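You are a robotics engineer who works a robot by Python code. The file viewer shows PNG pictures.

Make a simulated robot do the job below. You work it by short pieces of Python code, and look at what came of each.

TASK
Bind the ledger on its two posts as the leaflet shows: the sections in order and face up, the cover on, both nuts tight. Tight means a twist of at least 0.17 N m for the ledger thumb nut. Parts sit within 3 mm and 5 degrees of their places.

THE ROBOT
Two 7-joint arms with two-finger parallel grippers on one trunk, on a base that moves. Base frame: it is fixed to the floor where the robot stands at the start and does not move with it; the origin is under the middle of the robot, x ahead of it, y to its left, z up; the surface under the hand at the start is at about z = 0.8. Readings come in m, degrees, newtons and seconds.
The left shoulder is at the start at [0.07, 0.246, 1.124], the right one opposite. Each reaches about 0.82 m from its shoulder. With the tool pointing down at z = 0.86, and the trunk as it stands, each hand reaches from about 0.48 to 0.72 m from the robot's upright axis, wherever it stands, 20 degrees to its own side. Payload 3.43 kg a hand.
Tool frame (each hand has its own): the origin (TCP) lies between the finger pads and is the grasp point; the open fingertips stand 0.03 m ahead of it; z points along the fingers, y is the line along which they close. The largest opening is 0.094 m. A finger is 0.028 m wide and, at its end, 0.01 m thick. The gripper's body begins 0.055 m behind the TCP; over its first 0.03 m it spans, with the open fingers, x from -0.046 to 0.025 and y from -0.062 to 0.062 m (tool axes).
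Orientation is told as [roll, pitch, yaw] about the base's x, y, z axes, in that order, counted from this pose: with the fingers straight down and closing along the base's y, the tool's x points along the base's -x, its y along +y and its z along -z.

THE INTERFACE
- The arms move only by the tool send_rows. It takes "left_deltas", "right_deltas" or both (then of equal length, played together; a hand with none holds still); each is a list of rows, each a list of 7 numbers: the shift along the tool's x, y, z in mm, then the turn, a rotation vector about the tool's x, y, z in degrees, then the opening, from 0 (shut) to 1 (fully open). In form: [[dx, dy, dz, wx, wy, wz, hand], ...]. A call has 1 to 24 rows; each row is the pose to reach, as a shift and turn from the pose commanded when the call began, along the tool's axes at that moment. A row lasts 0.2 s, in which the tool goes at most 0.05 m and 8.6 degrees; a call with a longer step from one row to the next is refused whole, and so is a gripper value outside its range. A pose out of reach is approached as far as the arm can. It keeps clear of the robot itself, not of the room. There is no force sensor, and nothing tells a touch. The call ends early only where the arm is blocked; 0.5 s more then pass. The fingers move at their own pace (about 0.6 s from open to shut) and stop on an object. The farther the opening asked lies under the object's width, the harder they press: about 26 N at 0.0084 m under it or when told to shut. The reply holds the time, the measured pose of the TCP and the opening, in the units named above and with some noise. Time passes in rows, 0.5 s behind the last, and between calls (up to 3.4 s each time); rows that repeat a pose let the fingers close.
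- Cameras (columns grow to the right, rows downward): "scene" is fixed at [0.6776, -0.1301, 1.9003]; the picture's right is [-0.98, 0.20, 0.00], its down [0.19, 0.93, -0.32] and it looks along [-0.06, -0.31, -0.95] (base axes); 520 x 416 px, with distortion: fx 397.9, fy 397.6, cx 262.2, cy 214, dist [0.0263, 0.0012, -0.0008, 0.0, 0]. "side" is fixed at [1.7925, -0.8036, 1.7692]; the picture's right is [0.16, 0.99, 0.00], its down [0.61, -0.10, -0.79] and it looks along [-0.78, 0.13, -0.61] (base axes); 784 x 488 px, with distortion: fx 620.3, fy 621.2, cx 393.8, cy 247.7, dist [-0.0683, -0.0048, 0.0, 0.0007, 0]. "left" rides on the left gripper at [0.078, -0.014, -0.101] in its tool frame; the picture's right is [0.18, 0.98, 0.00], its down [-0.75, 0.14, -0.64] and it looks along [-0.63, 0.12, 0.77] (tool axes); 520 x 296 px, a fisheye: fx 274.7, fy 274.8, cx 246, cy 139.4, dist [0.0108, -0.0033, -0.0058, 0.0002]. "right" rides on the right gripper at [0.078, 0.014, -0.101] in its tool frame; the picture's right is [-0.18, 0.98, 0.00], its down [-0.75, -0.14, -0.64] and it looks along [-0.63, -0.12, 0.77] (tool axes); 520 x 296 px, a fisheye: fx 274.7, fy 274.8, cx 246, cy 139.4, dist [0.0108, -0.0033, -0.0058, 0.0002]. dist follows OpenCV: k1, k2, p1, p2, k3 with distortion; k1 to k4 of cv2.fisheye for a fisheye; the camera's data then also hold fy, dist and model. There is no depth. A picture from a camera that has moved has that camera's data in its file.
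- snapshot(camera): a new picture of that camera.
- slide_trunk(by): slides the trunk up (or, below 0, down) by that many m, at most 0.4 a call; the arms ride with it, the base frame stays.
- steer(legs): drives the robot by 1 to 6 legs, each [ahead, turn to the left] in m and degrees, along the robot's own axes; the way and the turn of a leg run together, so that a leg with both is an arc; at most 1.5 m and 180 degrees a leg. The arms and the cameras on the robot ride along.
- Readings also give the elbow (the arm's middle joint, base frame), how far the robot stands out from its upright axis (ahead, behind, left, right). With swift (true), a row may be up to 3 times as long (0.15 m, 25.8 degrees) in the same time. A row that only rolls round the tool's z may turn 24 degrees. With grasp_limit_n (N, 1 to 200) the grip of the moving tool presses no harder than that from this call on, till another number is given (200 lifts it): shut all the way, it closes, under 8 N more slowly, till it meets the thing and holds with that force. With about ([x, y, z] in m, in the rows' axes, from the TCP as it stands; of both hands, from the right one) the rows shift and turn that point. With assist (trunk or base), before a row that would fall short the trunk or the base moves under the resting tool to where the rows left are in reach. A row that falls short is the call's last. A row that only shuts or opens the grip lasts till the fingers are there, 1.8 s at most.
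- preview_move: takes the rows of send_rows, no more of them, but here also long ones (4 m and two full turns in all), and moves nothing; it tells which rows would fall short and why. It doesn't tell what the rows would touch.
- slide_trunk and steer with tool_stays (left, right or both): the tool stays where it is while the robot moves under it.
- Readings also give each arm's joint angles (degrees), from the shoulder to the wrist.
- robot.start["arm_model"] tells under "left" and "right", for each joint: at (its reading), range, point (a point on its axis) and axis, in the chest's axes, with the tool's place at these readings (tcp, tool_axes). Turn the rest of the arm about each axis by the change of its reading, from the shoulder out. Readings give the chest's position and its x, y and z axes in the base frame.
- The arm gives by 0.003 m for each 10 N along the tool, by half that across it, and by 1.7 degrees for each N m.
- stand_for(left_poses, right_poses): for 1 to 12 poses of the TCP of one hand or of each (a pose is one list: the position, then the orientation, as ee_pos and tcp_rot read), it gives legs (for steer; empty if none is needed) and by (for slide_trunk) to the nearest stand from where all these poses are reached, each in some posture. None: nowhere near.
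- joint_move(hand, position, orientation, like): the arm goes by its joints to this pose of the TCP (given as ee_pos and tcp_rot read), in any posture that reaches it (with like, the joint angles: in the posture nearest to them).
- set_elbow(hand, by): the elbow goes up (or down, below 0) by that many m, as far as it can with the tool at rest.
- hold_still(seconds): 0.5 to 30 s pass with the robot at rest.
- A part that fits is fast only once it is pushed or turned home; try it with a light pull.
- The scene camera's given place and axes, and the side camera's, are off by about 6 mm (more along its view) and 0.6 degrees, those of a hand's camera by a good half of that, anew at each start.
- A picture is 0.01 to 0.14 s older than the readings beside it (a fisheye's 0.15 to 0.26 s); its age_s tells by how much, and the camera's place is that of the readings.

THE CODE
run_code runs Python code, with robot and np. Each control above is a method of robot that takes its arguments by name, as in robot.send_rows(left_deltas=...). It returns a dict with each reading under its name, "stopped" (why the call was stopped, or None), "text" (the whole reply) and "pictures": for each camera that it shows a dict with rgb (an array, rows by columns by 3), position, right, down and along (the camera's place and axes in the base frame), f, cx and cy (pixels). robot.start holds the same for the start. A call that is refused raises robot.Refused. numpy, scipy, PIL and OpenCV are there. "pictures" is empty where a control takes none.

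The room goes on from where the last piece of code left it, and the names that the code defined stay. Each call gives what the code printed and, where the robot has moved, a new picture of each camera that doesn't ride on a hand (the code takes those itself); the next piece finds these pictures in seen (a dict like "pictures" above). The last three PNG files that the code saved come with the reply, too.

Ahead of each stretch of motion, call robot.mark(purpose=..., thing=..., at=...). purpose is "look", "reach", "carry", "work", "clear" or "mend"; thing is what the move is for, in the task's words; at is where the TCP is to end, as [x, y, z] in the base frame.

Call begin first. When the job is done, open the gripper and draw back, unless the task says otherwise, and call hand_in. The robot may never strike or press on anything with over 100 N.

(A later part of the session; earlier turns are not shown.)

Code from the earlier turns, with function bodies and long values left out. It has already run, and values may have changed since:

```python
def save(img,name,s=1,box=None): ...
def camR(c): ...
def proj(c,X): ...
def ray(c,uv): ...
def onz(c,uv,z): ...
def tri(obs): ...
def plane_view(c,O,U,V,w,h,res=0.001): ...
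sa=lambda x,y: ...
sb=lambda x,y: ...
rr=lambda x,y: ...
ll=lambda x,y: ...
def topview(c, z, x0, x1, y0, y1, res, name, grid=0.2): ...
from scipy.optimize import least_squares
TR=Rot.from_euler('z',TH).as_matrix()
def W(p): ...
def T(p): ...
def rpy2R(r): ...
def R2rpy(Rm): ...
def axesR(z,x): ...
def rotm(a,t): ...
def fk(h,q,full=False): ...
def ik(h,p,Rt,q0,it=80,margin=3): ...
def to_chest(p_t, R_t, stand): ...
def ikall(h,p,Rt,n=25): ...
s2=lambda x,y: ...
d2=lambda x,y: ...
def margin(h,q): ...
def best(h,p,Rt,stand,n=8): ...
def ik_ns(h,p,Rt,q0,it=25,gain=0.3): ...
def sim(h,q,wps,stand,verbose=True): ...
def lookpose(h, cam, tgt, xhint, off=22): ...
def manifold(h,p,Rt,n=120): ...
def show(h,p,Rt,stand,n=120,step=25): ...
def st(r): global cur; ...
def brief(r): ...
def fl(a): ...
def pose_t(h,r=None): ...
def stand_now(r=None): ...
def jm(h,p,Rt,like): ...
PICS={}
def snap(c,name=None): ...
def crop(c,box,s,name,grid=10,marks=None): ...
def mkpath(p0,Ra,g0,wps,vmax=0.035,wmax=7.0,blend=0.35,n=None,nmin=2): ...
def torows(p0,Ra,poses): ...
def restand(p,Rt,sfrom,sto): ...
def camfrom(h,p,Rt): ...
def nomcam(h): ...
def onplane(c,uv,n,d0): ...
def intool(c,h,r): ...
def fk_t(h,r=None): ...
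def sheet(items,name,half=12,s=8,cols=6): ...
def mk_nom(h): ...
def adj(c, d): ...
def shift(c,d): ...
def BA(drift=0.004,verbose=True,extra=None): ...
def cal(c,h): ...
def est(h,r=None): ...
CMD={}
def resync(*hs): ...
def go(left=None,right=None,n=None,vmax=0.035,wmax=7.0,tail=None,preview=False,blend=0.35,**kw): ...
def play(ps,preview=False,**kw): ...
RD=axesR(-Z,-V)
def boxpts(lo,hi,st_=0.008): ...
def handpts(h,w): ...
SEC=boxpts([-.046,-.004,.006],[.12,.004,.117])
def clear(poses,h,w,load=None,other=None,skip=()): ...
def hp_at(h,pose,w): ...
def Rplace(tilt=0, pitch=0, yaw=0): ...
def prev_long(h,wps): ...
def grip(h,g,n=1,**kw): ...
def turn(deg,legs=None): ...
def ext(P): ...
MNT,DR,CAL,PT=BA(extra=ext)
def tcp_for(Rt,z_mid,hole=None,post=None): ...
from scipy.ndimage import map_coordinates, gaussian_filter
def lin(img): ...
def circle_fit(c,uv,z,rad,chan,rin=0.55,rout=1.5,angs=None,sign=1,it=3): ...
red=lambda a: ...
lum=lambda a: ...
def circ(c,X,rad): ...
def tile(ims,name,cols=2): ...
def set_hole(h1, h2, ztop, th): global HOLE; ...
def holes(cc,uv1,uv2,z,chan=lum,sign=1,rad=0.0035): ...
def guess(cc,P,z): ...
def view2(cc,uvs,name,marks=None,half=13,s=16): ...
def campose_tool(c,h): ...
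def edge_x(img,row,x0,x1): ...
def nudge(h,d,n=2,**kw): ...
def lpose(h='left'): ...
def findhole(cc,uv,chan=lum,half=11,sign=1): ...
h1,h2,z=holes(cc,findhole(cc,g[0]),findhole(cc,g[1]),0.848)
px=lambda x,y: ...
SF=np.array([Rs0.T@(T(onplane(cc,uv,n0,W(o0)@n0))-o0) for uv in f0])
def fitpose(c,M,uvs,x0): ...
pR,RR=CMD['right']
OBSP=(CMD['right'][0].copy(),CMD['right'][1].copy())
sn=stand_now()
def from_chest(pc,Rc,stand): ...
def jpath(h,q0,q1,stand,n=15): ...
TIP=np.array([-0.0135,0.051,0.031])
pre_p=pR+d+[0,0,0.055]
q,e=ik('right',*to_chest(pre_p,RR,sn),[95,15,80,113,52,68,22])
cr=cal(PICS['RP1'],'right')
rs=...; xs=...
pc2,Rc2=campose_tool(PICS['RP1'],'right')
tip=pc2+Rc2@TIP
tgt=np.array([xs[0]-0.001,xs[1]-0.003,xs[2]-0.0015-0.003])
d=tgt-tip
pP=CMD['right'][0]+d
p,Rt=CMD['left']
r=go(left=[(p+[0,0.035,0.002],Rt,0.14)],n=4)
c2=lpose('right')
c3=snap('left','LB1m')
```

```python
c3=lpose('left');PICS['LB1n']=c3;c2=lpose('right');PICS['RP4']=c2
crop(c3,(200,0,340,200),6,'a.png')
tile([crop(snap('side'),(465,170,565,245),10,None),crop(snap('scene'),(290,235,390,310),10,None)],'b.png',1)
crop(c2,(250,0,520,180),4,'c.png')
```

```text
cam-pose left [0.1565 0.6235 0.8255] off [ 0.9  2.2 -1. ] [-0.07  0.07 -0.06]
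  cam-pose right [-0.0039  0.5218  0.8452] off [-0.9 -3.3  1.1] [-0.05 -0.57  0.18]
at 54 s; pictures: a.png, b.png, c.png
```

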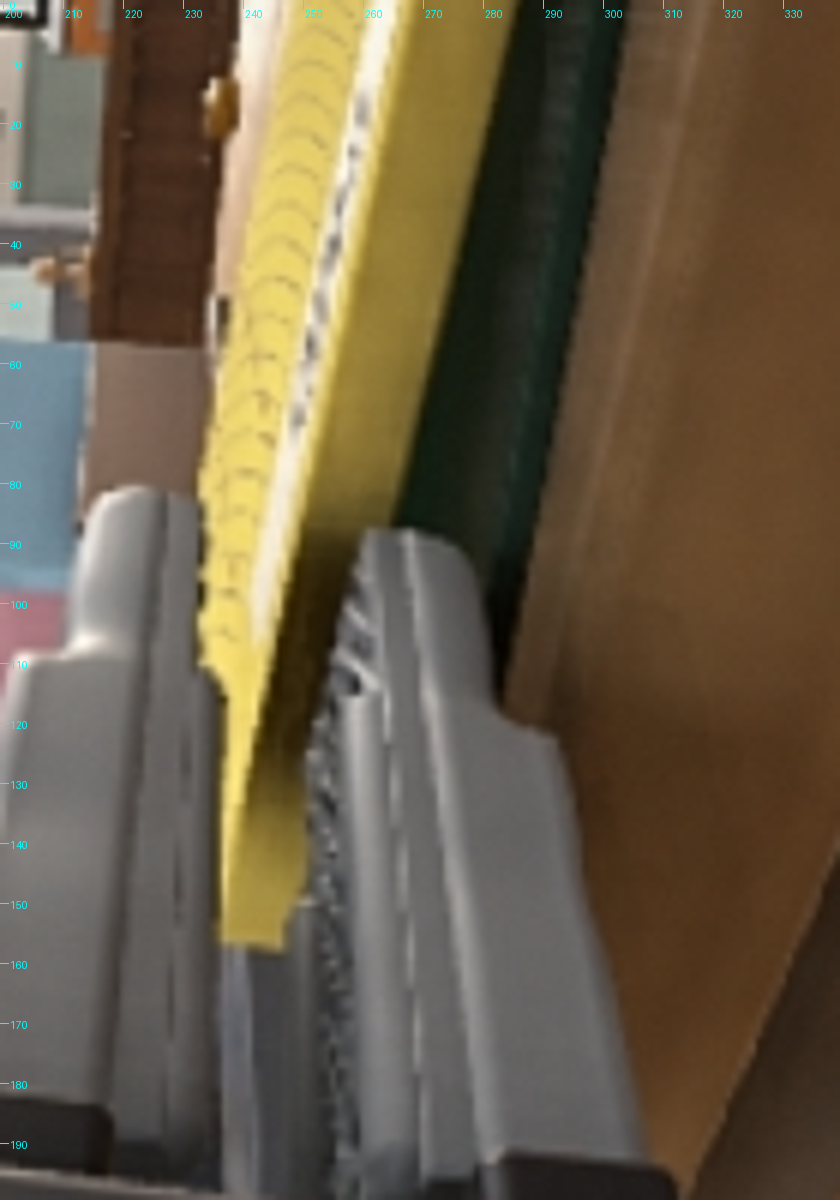

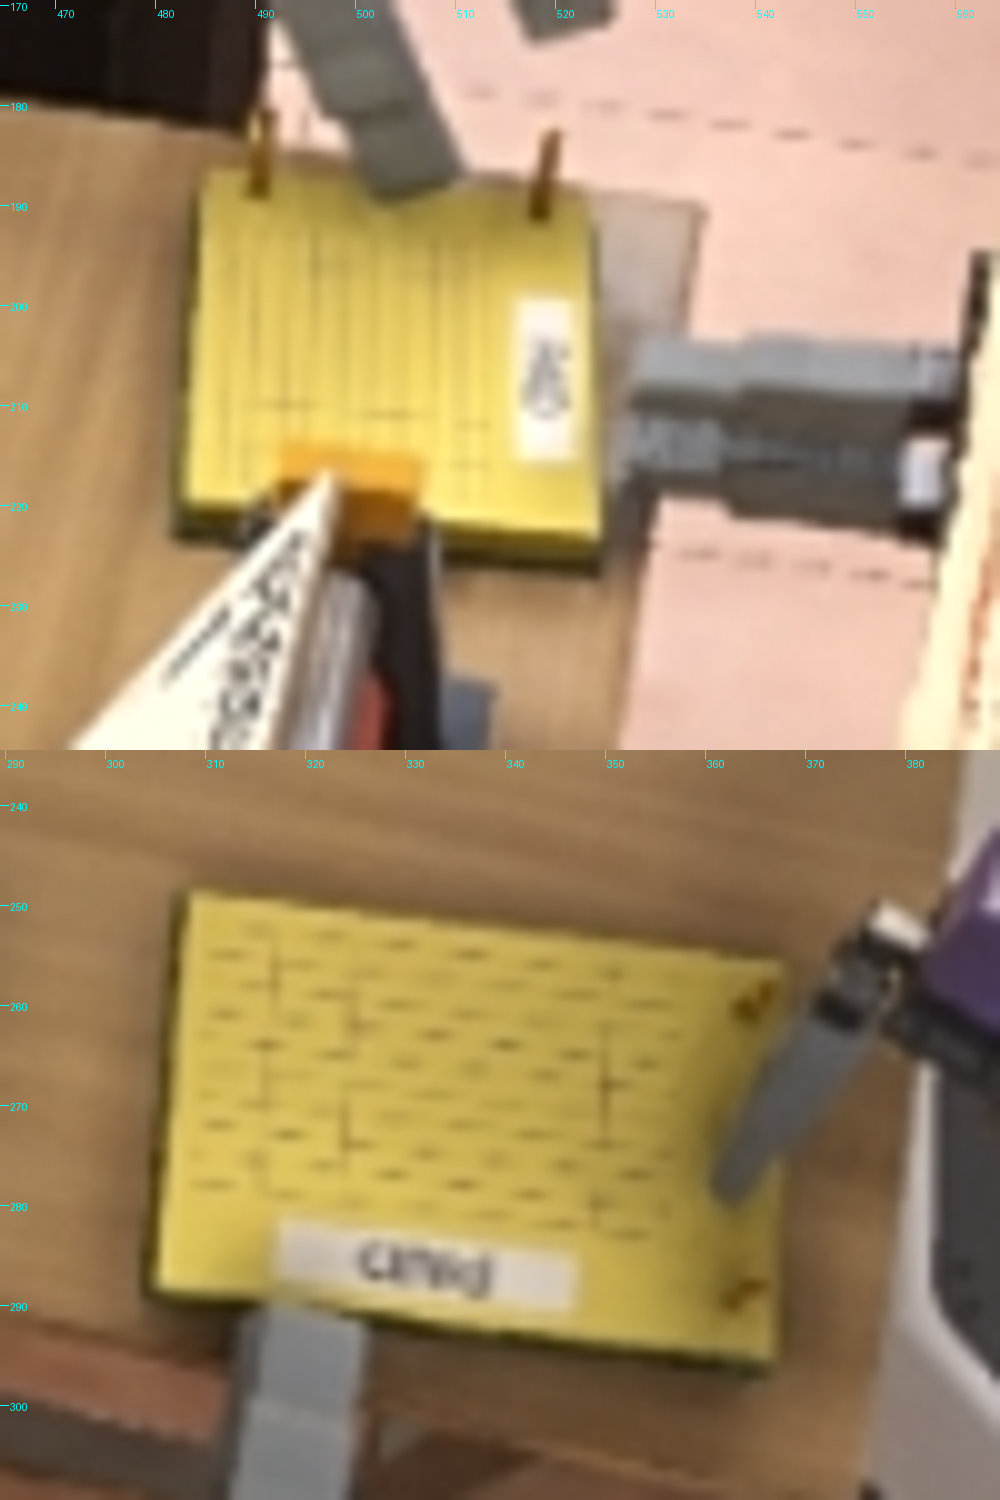

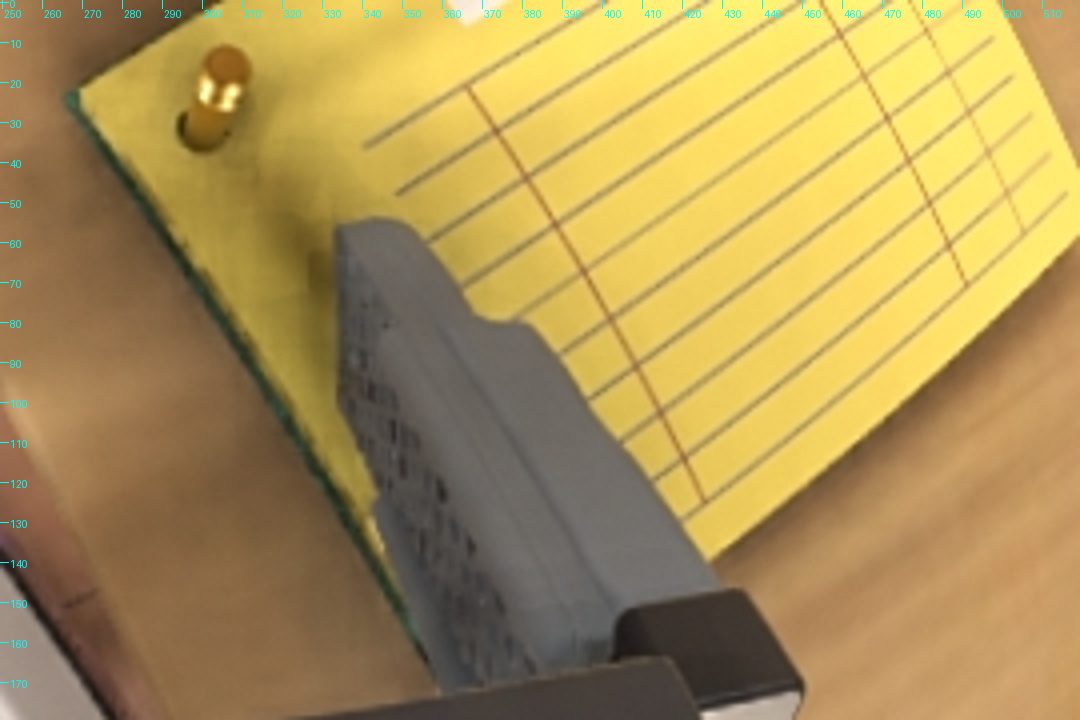

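```python
r=st(robot.hold_still(seconds=0.5))
c3=lpose('left');PICS['LB1o']=c3;c2=lpose('right');PICS['RP5']=c2
crop(c3,(200,0,340,200),6,'a.png')
crop(c2,(250,0,520,180),4,'c.png')
```

```text
cam-pose left [0.1561 0.6235 0.8253] off [ 0.5  2.2 -1.2] [-0.09  0.09 -0.07]
  cam-pose right [-0.0038  0.5218  0.8453] off [-0.8 -3.3  1.2] [-0.04 -0.52  0.15]
at 54 s; pictures: scene, side, a.png, c.png
```

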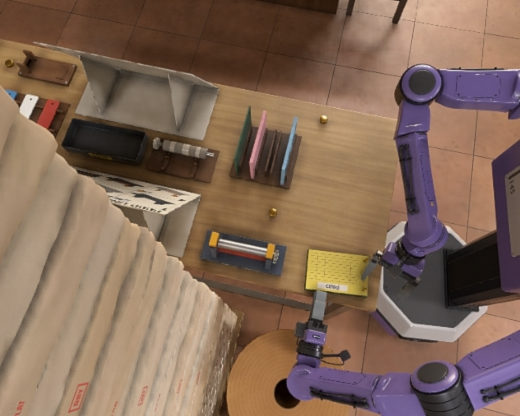

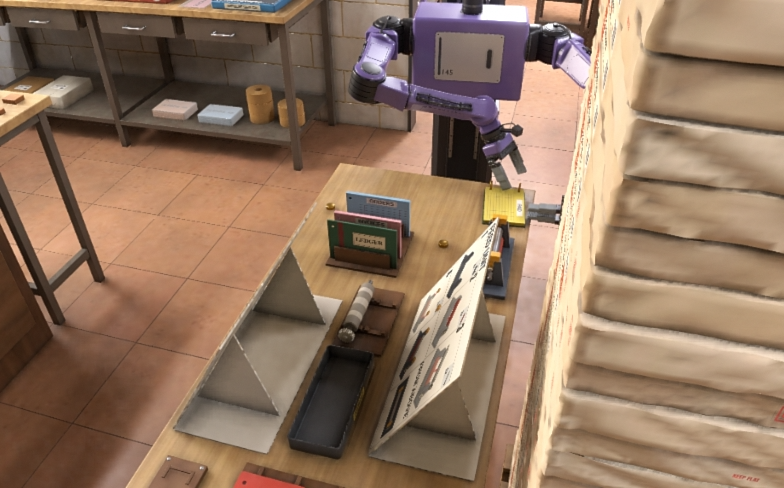

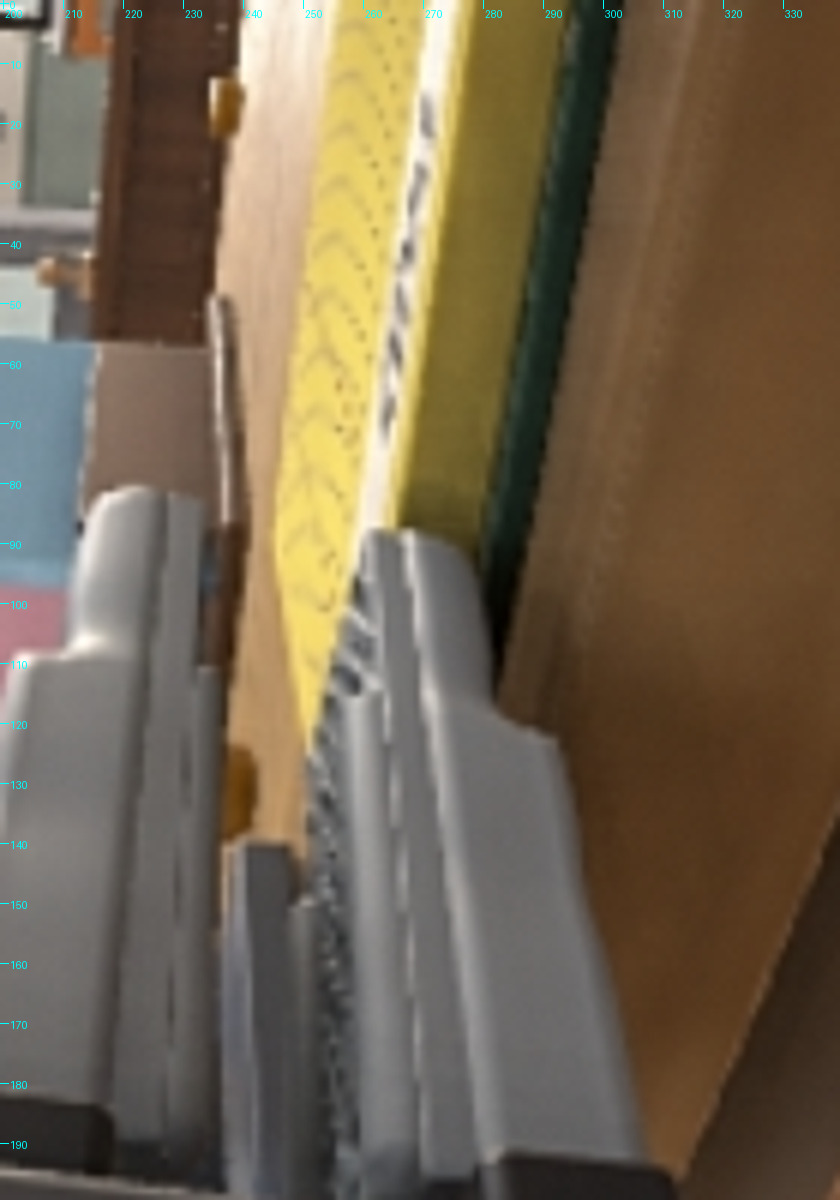

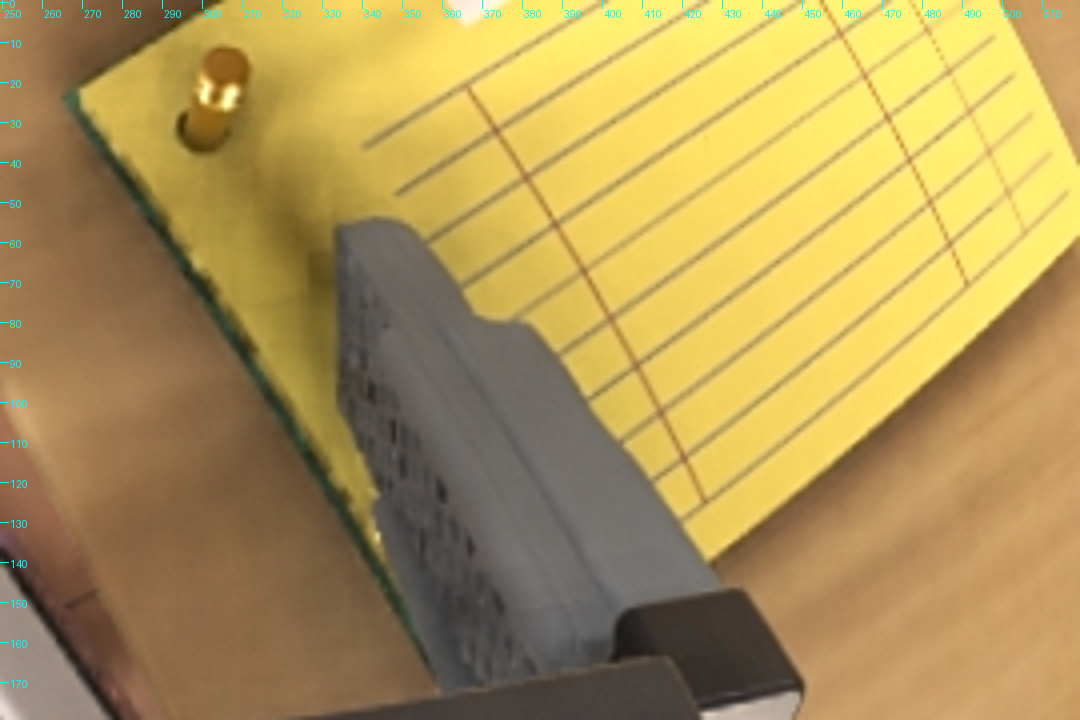

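```python
OBSP=(OBSP[0]+np.array([0.0,0.006,0]),OBSP[1])
midB=(np.array([0.125,0.655,1.02]),Rplace(0,58))
p,Rt=CMD['left'];pr,Rr=CMD['right']
wl=[(p+[0,0.012,0.04],Rplace(3,8),0.2),(*midB,0.45)];wr=[(pr+[0,0,0.045],Rr,1),(*OBSP,1)]
print(clear(mkpath(p,Rt,0.14,wl),'left',0.03,None,hp_at('right',OBSP,0.094)))
t=go(left=wl,right=wr,preview=True)
if 'every row' in t:
    robot.mark(purpose='clear',thing='yellow section',at=fl(W(midB[0])))
    r=go(left=wl,right=wr)
    c2=snap('right','RB1z')
    robot.mark(purpose='reach',thing='pink section',at=fl(W([0.416,0.26,0.922])))
    r=turn(-45.3)
    crop(c2,(200,0,500,200),4,'a.png')
    wl=[(np.array([0.416,0.258,0.985]),RD,0.5)]
    print(clear(mkpath(*CMD['left'],0.45,wl),'left',0.05,None,hp_at('right',CMD['right'],0.094),('yellow',)))
    go(left=wl,preview=True)
```

```text
{'table': (0.01, 0), 'roller': (0.101, 0), 'roll': (0.068, 0), 'hand': (0.095, 9)}
10 rows: every row is in reach
left at [0.1246 0.6545 1.0194] off mm [-0.4 -0.5 -0.6] deg [ 0.09 -0.06  0.18] w 0.0425 q [151.7, 13.4, -8.1, 97.0, 46.4, -78.5, -10.2]
right at [0.0261 0.5072 0.9212] off mm [-0.3 -0.8 -0.5] deg [-0.1  -0.03  0.02] w 0.0939 q [93.7, 15.6, 80.0, 114.0, 51.5, 63.1, 25.5]
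stopped: None t 60.0
  left T [0.2183 0.2367 1.0196] rot [-32.0, -0.1, -69.3] w 0.0425 q [151.7, 13.5, -8.1, 96.9, 46.4, -78.5, -10.2]
  right T [0.0454 0.2023 0.9225] rot [-1.1, 32.7, -178.4] w 0.0939 q [93.7, 15.7, 80.0, 114.1, 51.4, 63.1, 25.6]
  base T [-0.3364  0.3346] -37.2 chest [-0.3368  0.3317  1.1241] -37.36
{'blue': (0.043, 13), 'pink': (0.042, 18), 'cover': (0.036, 20), 'rack': (0.095, 19), 'leaf1': (0.109, 20), 'leaf2': (0.117, 20), 'hand': (0.09, 0)}
21 rows: every row is in reach
at 60 s; pictures: scene, side, a.png
```

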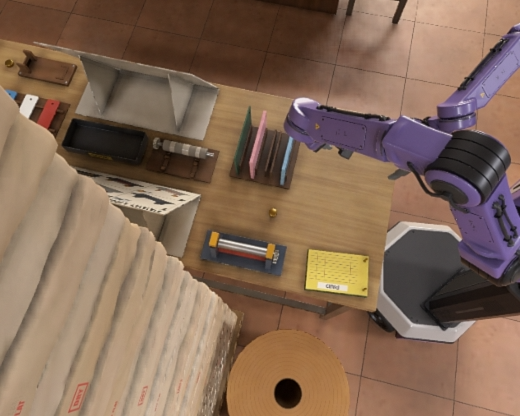

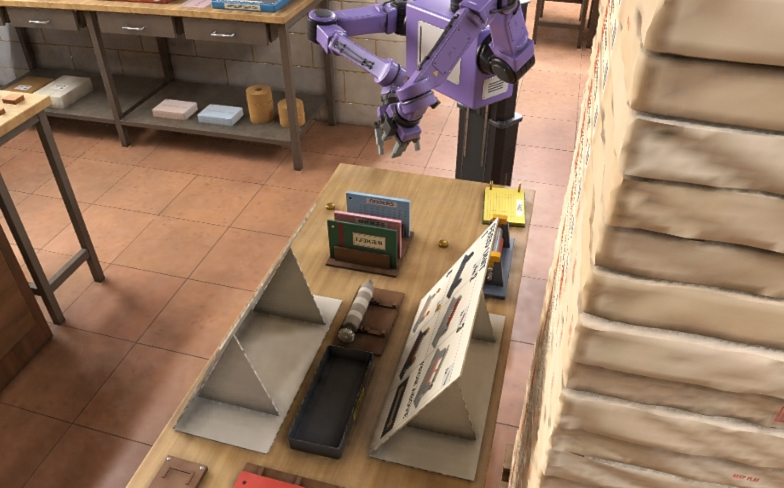

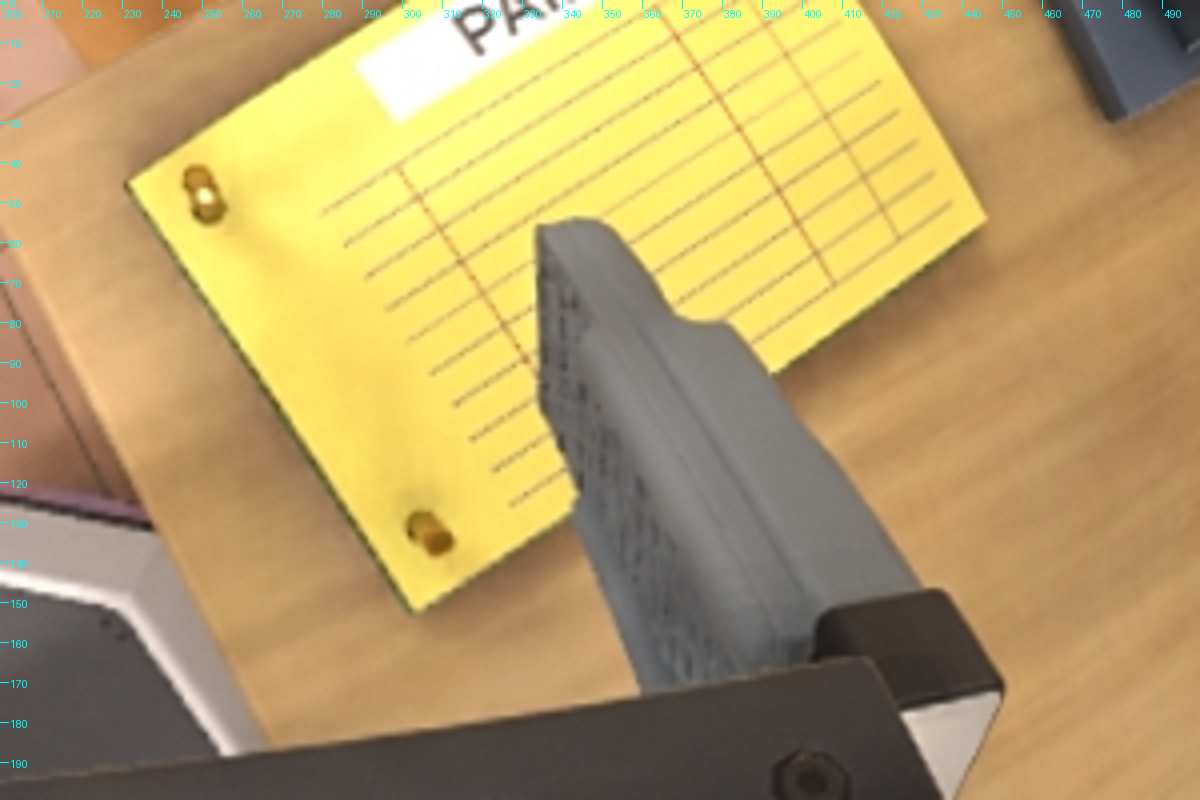

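```python
r=go(left=wl,wmax=7.9,tail={'left':[0.5]})
c=lpose('left');PICS['Lpre2']=c
def edge_track(c,ustart,vs,z,chan):
    """centre and width across u of a section's top edge at the given v's"""
    g=chan(c['rgb'].astype(float));out=[]
    for v in vs:
        us=ustart+np.linspace(-0.011,0.011,89);p=proj(c,[W([u,v,z]) for u in us]);s=map_coordinates(g,[p[:,1],p[:,0]],order=1)
        d=np.gradient(gaussian_filter(s,1.5));a=np.argmax(d[:50]);b=39+np.argmin(d[39:]);out.append((v,(us[a]+us[b])/2,us[b]-us[a]))
    return np.array(out)
cl=cal(c,'left')
print(edge_track(cl,0.416,[0.22,0.24,0.26,0.28,0.30],0.916,lambda a:a.sum(2)))
crop(c,(100,0,360,200),4,'a.png',10,proj(cl,[W([0.416,v,0.916]) for v in(0.22,0.26,0.306)]+[W(PT['bluef']),W(PT['grnf'])]))
```

```text
left at [0.4161 0.2583 0.9856] off mm [0.1 0.3 0.6] deg [ 0.04 -0.06  0.06] w 0.0461 q [116.8, 0.4, -34.6, 48.2, 57.9, -90.1, 127.8]
  cam-pose left [0.4155 0.2598 0.9845] off [-0.5  1.8 -0.5] [-0.04 -0.1   0.05]
[[0.22   0.4156 0.0092]
 [0.24   0.4156 0.0087]
 [0.26   0.4153 0.009 ]
 [0.28   0.4153 0.009 ]
 [0.3    0.415  0.009 ]]
at 64 s; pictures: scene, side, a.png
```

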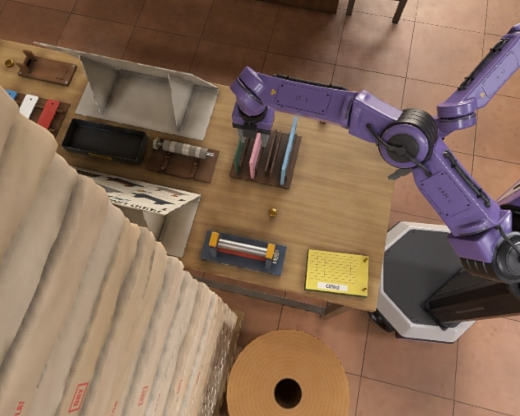

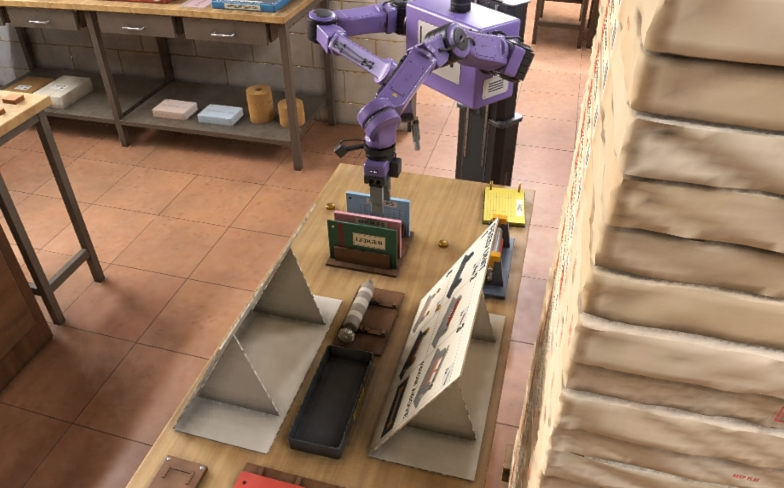

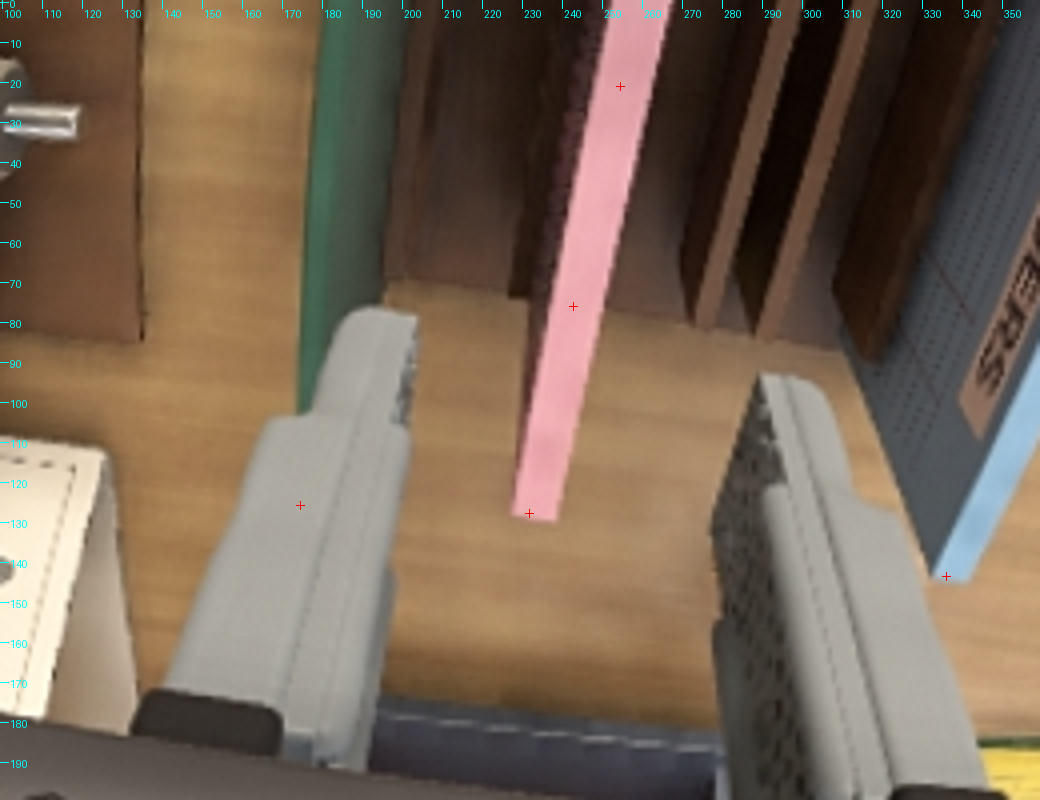

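```python
gp=np.array([0.4158,0.261,0.9272])
r=go(left=[(gp+[0,0,0.032],RD,0.3),(gp,RD,0.28)],vmax=0.022)
c=lpose('left')
r=grip('left',0);c1=snap('left','Lh2a')
def carry(gp,Bh,name,skip,lift=1.07):
    sn=stand_now();B=(sn[0],sn[1],Bh,sn[3]);midB=(np.array([0.115,0.655,1.05]),Rplace(0,58));midA=restand(*midB,B,sn)
    wp=[(np.array([gp[0],gp[1],lift]),RD,0),(midA[0],midA[1],0)]
    ps=mkpath(*CMD['left'],0,wp,0.032,7.9)
    cl_=clear(ps[5:],'left',0.008,SEC+[0,0,0.006],hp_at('right',CMD['right'],0.094),skip);print(len(ps),cl_)
    if min(v[0] for v in cl_.values())<0.012 or len(ps)>24: return False
    if 'every row' not in go(left=wp,vmax=0.032,wmax=7.9,preview=True): return False
    robot.mark(purpose='carry',thing=name,at=fl(W([0.157,0.58,0.83])))
    r=go(left=wp,vmax=0.032,wmax=7.9)
    if r['stopped']: return False
    turn(Bh-stand_now()[2]);return True
if 0.003<r['left_gripper_width']<0.011:
    ok=carry(gp,7.3,'pink section',('yellow','pink'),1.075);print(ok)
    c2=snap('right','RB2');save(np.vstack([c1['rgb'],c2['rgb']]),'a.png',2)
```

```text
left at [0.417  0.2619 0.9279] off mm [1.2 0.9 0.7] deg [-0.   -0.13  0.05] w 0.0273 q [112.0, 0.7, -33.9, 49.7, 56.8, -82.4, 123.6]
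  cam-pose left [0.4163 0.2621 0.9263] off [ 0.5  1.1 -0.9] [-0.12 -0.1   0.03]
left at [0.4164 0.2619 0.9271] off mm [ 0.6  0.9 -0.1] deg [0.09 0.11 0.05] w 0.0085 q [111.8, 0.8, -33.8, 49.5, 56.8, -82.7, 123.8]
24 {'blue': (0.02, 10), 'cover': (0.05, 0), 'rack': (0.077, 10), 'hand': (0.055, 18)}
24 rows: every row is in reach
left at [0.2128 0.2449 1.0492] off mm [ 1.1  0.3 -0.8] deg [-0.02  0.19 -0.06] w 0.0085 q [156.1, 12.2, -9.6, 97.9, 48.2, -83.2, -7.6]
stopped: None t 74.3
  left T [0.1166 0.6525 1.0499] rot [-32.2, 0.1, -25.0] w 0.0085 q [156.2, 12.3, -9.6, 97.9, 48.2, -83.1, -7.5]
  right T [0.0273 0.506  0.9213] rot [-0.9, 32.7, -134.1] w 0.0939 q [93.7, 15.7, 80.0, 114.1, 51.3, 63.1, 25.6]
  base T [-0.3389  0.3319] 7.199999999999999 chest [-0.3354  0.3321  1.1237] 7.02
True
at 74 s; pictures: scene, side, a.png
```

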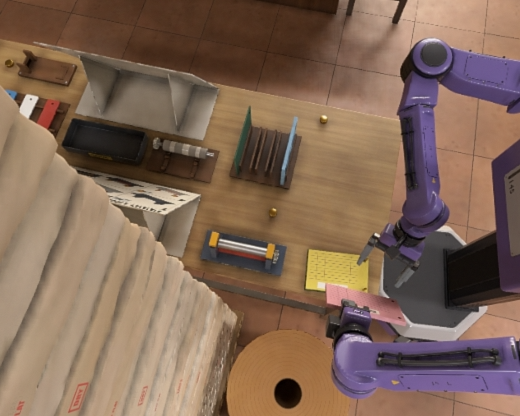

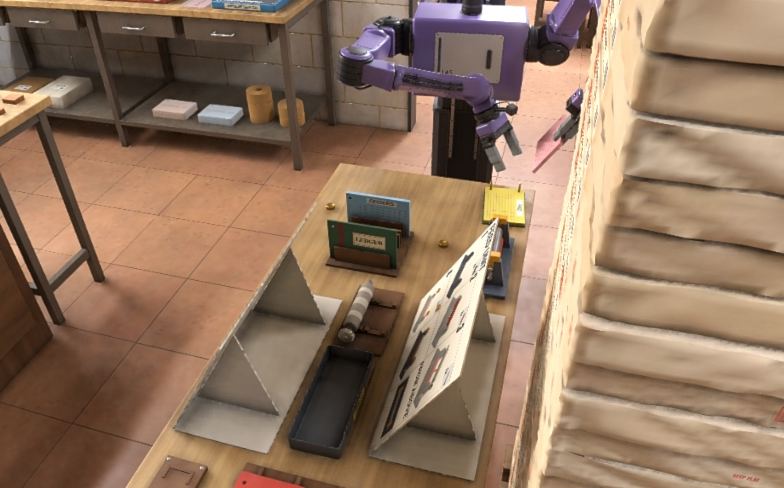

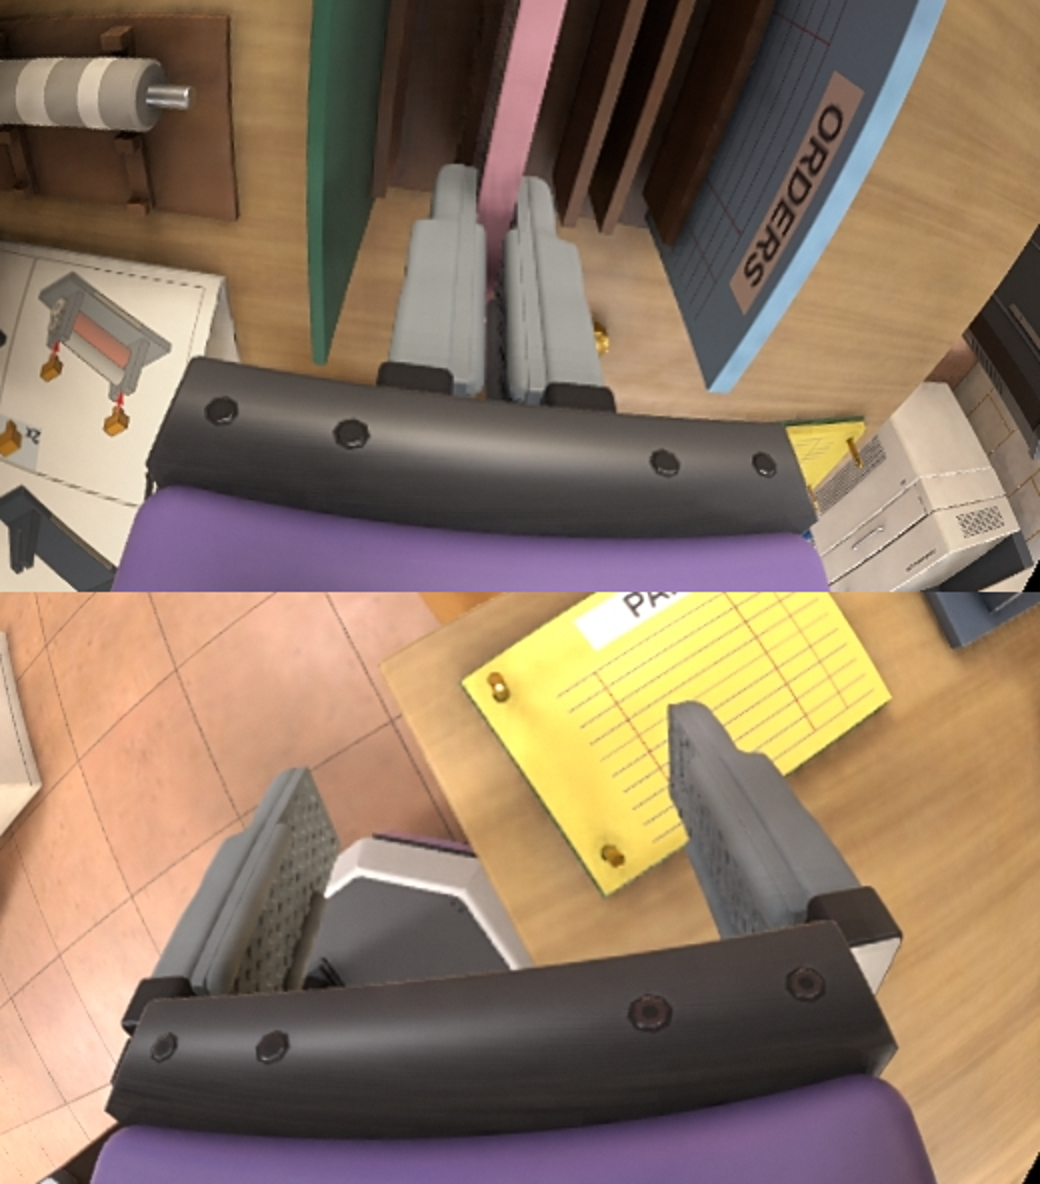

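```python
def arc_pts(c,X,rad,chan,angs,sign=1):
    g=chan(c['rgb'].astype(float));pts=[]
    for a in np.radians(angs):
        d=TR@np.array([np.cos(a),np.sin(a),0]);rs=np.linspace(0.5*rad,1.6*rad,45)
        p=proj(c,X+rs[:,None]*d);v=map_coordinates(g,[p[:,1],p[:,0]],order=3,mode='nearest')*sign
        dv=np.gradient(v);k=np.argmax(dv[2:-2])+2;w=np.clip(dv-0.6*dv[k],0,None)+1e-12;w[np.abs(np.arange(45)-k)>8]=0
        pts.append(X+d*(rs*w).sum()/w.sum())
    return T(np.array(pts))
def tips(c,uv1,uv2,chan,z=0.840,sign=1,span=95):
    X=[onz(c,uv1,z),onz(c,uv2,z)];cp=T(c['position']);rad=0.003
    for _ in range(4):
        P=[]
        for x in X:
            t=T(x);a0=np.degrees(np.arctan2(t[1]-cp[1],t[0]-cp[0]));P.append(arc_pts(c,x,rad,chan,a0+np.arange(-span,span+1,8),sign))
        f=lambda x:np.r_[np.hypot(P[0][:,0]-x[0],P[0][:,1]-x[1])-x[4],np.hypot(P[1][:,0]-x[2],P[1][:,1]-x[3])-x[4]]
        s=least_squares(f,np.r_[T(X[0])[:2],T(X[1])[:2],rad],loss='soft_l1',f_scale=1e-4,x_scale=1e-3);x=s.x;rad=x[4]
        X=[W([x[0],x[1],z]),W([x[2],x[3],z])]
    a,b=T(X[0]),T(X[1]);m=(a+b)/2;d=(b-a);L_=np.linalg.norm(d);d/=L_
    yaw=np.degrees(np.arctan2(-d[0],d[1]));print('tips',a,b,'r %.4f fit %.5f spacing %.4f yaw %.2f'%(rad,np.std(s.fun),L_,yaw),'cam',cp)
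    return np.array([m-0.04*d,m+0.04*d]),yaw,rad
cc=cal(snap('right','RB2'),'right')
POST,yaw,rad=tips(cc,(308.5,134),(248,44),lambda a:a[...,1])
view2(cc,guess(cc,POST,0.84),'a.png',np.vstack([circ(cc,p,rad) for p in POST]))
def secpose(c,uvs,x0,M=None):
    x,r_=fitpose(c,SF[:len(uvs)] if M is None else M,uvs,x0);print('section',x,'res',np.abs(r_).max());return x
print(T(onz(cc,rr(466,683),0.812)),T(onz(cc,rr(607,892),0.812)),T(onz(cc,rr(891,697),0.812)))
```

```text
tips [0.0542 0.4768 0.84  ] [0.0455 0.5555 0.84  ] r 0.0029 fit 0.00014 spacing 0.0792 yaw 6.36 cam [0.0463 0.5092 1.0391]
[0.0341 0.5665 0.812 ] [0.0458 0.4616 0.812 ] [0.2082 0.4793 0.812 ]
at 74 s; pictures: a.png
```

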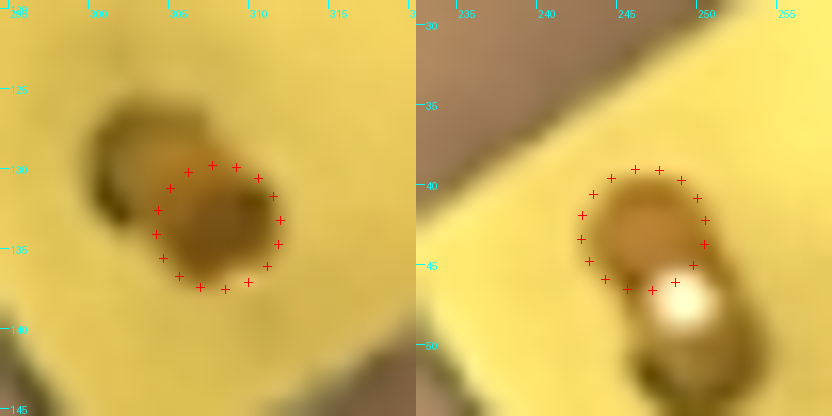

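```python
HOLE=np.array([[0.1087,0,0.1060],[0.1087,0,0.0260]])
def approach(Rt,zmid):
    pa=tcp_for(Rt,zmid);back=-Rt[:,2]
    wl=[(pa+back*0.10+[0,0,0.03],Rt,0),(pa+back*0.03+[0,0,0.011],Rt,0),(pa,Rt,0)]
    cl_=clear(mkpath(*CMD['left'],0,wl,0.03),'left',0.009,SEC+[0,0,0.005],hp_at('right',CMD['right'],0.094));print(cl_)
    if 'every row' in go(left=wl,vmax=0.03,tail={'left':[0]},preview=True) and min(v[0] for v in cl_.values())>0.012:
        return go(left=wl,vmax=0.03,tail={'left':[0]})
def look_holes(zg,name='a.png',chan=lum,sign=1,rad=0.0035):
    global h1,h2,zt
    c2=snap('right');cc['rgb']=c2['rgb']
    g=guess(cc,POST,zg);view2(cc,g,name,np.vstack([circ(cc,[p[0],p[1],0.839],0.0029) for p in POST]))
    h1,h2,zt=holes(cc,findhole(cc,g[0],chan,sign=sign),findhole(cc,g[1],chan,sign=sign),zg,chan,sign,rad)
    d=h2[0]-h1[0];print('  holes-posts mm',np.round((h1[0]-POST[0])[:2]*1000,2),np.round((h2[0]-POST[1])[:2]*1000,2),'yaw',round(np.degrees(np.arctan2(-d[0],d[1])),2))
Rb=Rplace(2,0,yaw)
r=approach(Rb,0.8505)
lpose();look_holes(0.853)
save(cc['rgb'],'b.png',2)
```

```text
{'table': (0.034, 13), 'roller': (0.061, 13), 'roll': (0.082, 13), 'hand': (0.021, 11)}
15 rows: every row is in reach
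left at [0.1507 0.5939 0.855 ] off mm [0.1 0.1 0.7] deg [-0.01 -0.04 -0.06] w 0.0085 q [96.1, 35.9, 22.2, 72.0, 79.8, -101.3, -26.8]
  cam-pose left [0.1507 0.5943 0.8535] off [ 0.2  0.5 -0.8] [-0.11 -0.07 -0.07]
holes [0.0524 0.4778 0.8535] [0.0439 0.5573 0.8535] r 0.00362 0.0036 fit 0.0002 0.00013 z 0.8535
  holes-posts mm [-1.93  1.33] [-1.58  1.36] yaw 6.1
at 78 s; pictures: scene, side, a.png, b.png
```

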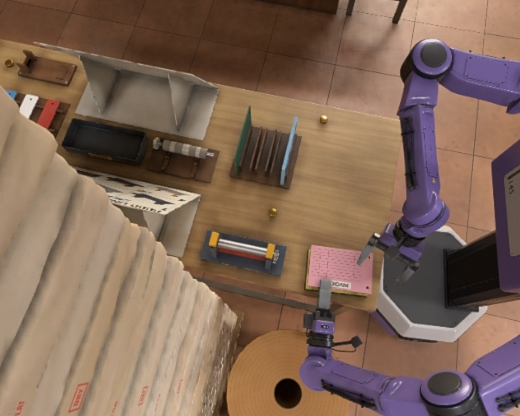

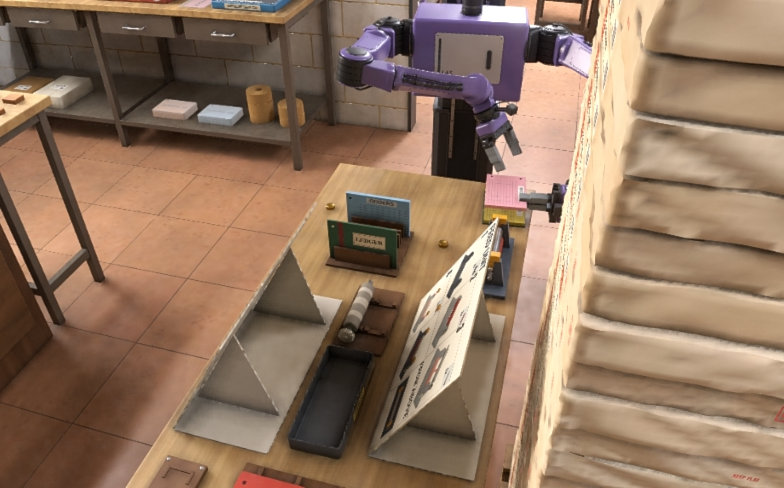

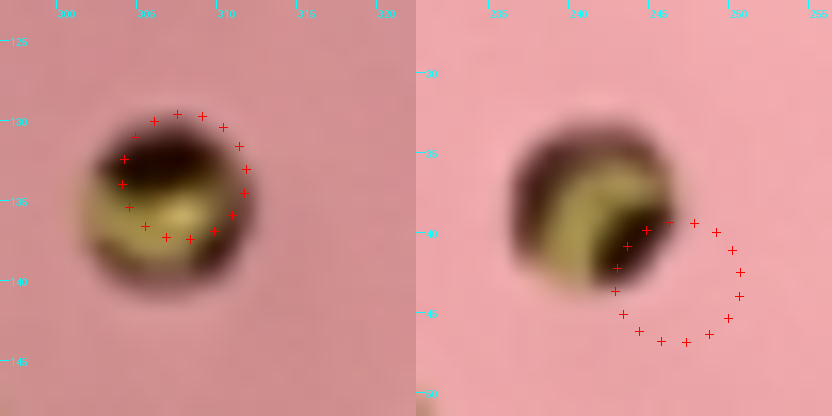

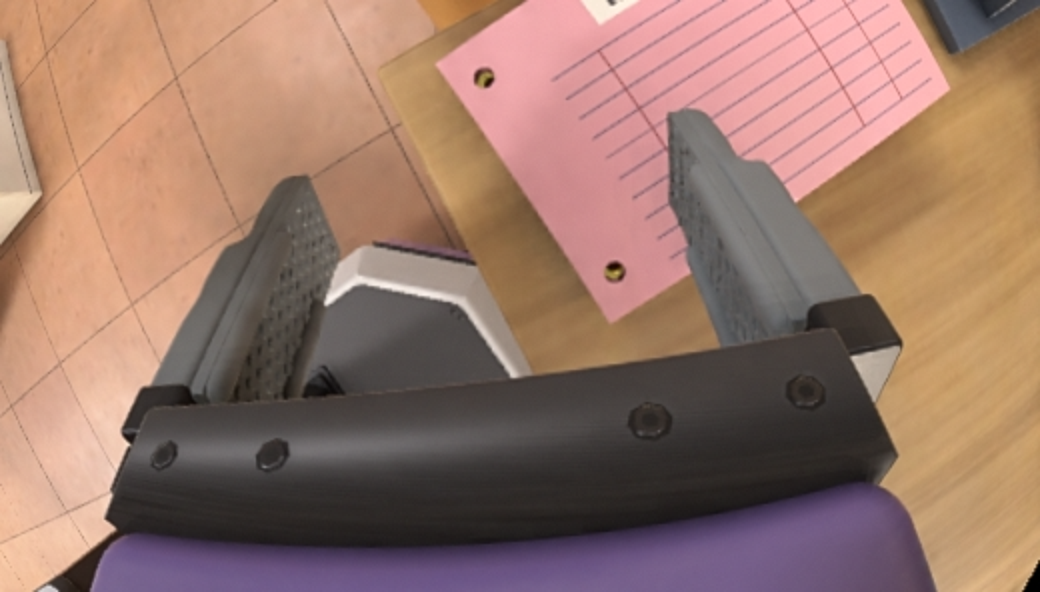

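```python
set_hole(h1[0],h2[0],zt,0.009)
Rb=Rplace(2,0,yaw+0.2)
r=play({'left':[(tcp_for(Rb,0.8495),Rb,0),(tcp_for(Rb,0.848),Rb,0),(tcp_for(Rb,0.8455),Rb,0),(tcp_for(Rb,0.8435),Rb,0),(tcp_for(Rb,0.8435),Rb,0)]})
lpose();look_holes(0.847)
```

```text
HOLE [[0.1103 0.     0.1045]
 [0.11   0.     0.0245]]
left at [0.1519 0.5931 0.8477] off mm [0.1 0.3 0.4] deg [-0.05  0.02 -0.36] w 0.0085 q [94.3, 35.3, 23.0, 70.2, 80.1, -101.9, -26.6]
  cam-pose left [0.152  0.5942 0.8473] off [ 0.1  1.4 -0.1] [-0.05 -0.11 -0.44]
holes [0.0535 0.4765 0.8478] [0.0452 0.5561 0.8478] r 0.00352 0.00345 fit 0.00031 0.00013 z 0.8478
  holes-posts mm [-0.77  0.09] [-0.27  0.15] yaw 6.0
at 79 s; pictures: scene, side, a.png
```

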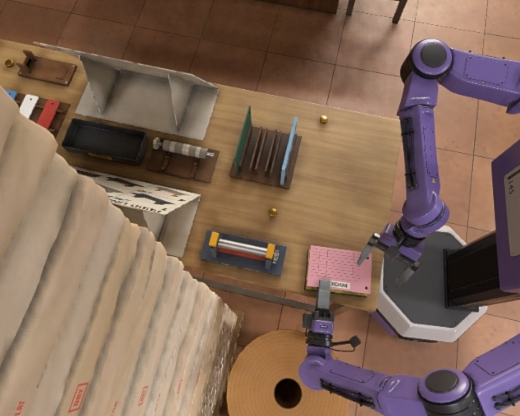

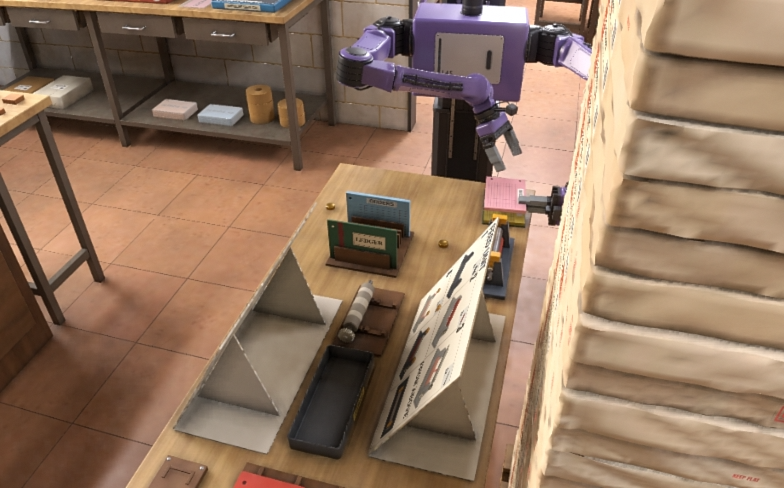

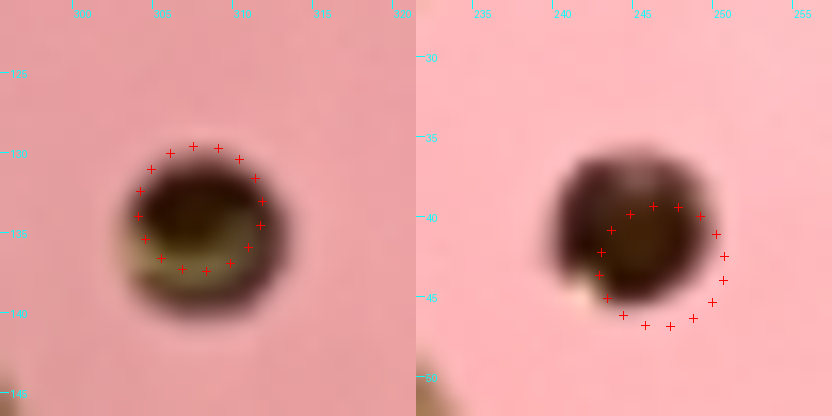

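```python
p,Rt=CMD['left']
r=play({'left':[(p+[0.0003,0,-0.002],Rt,0),(p+[0.0003,0,-0.005],Rt,0),(p+[0.0003,0,-0.009],Rt,0),(p+[0.0003,0,-0.011],Rt,0)]})
c3=lpose();c2=snap('right')
tile([crop(c2,(220,10,340,170),5,None),crop(c3,(230,50,350,210),5,None)],'b.png')
```

```text
left at [0.1522 0.5939 0.8374] off mm [0.1 1.  1.1] deg [-0.04  0.03 -0.35] w 0.0085 q [92.0, 34.8, 23.8, 68.0, 80.4, -102.7, -26.4]
  cam-pose left [0.1525 0.596  0.8359] off [ 0.4  3.2 -0.4] [-0.06 -0.01 -0.37]
at 80 s; pictures: scene, side, b.png
```

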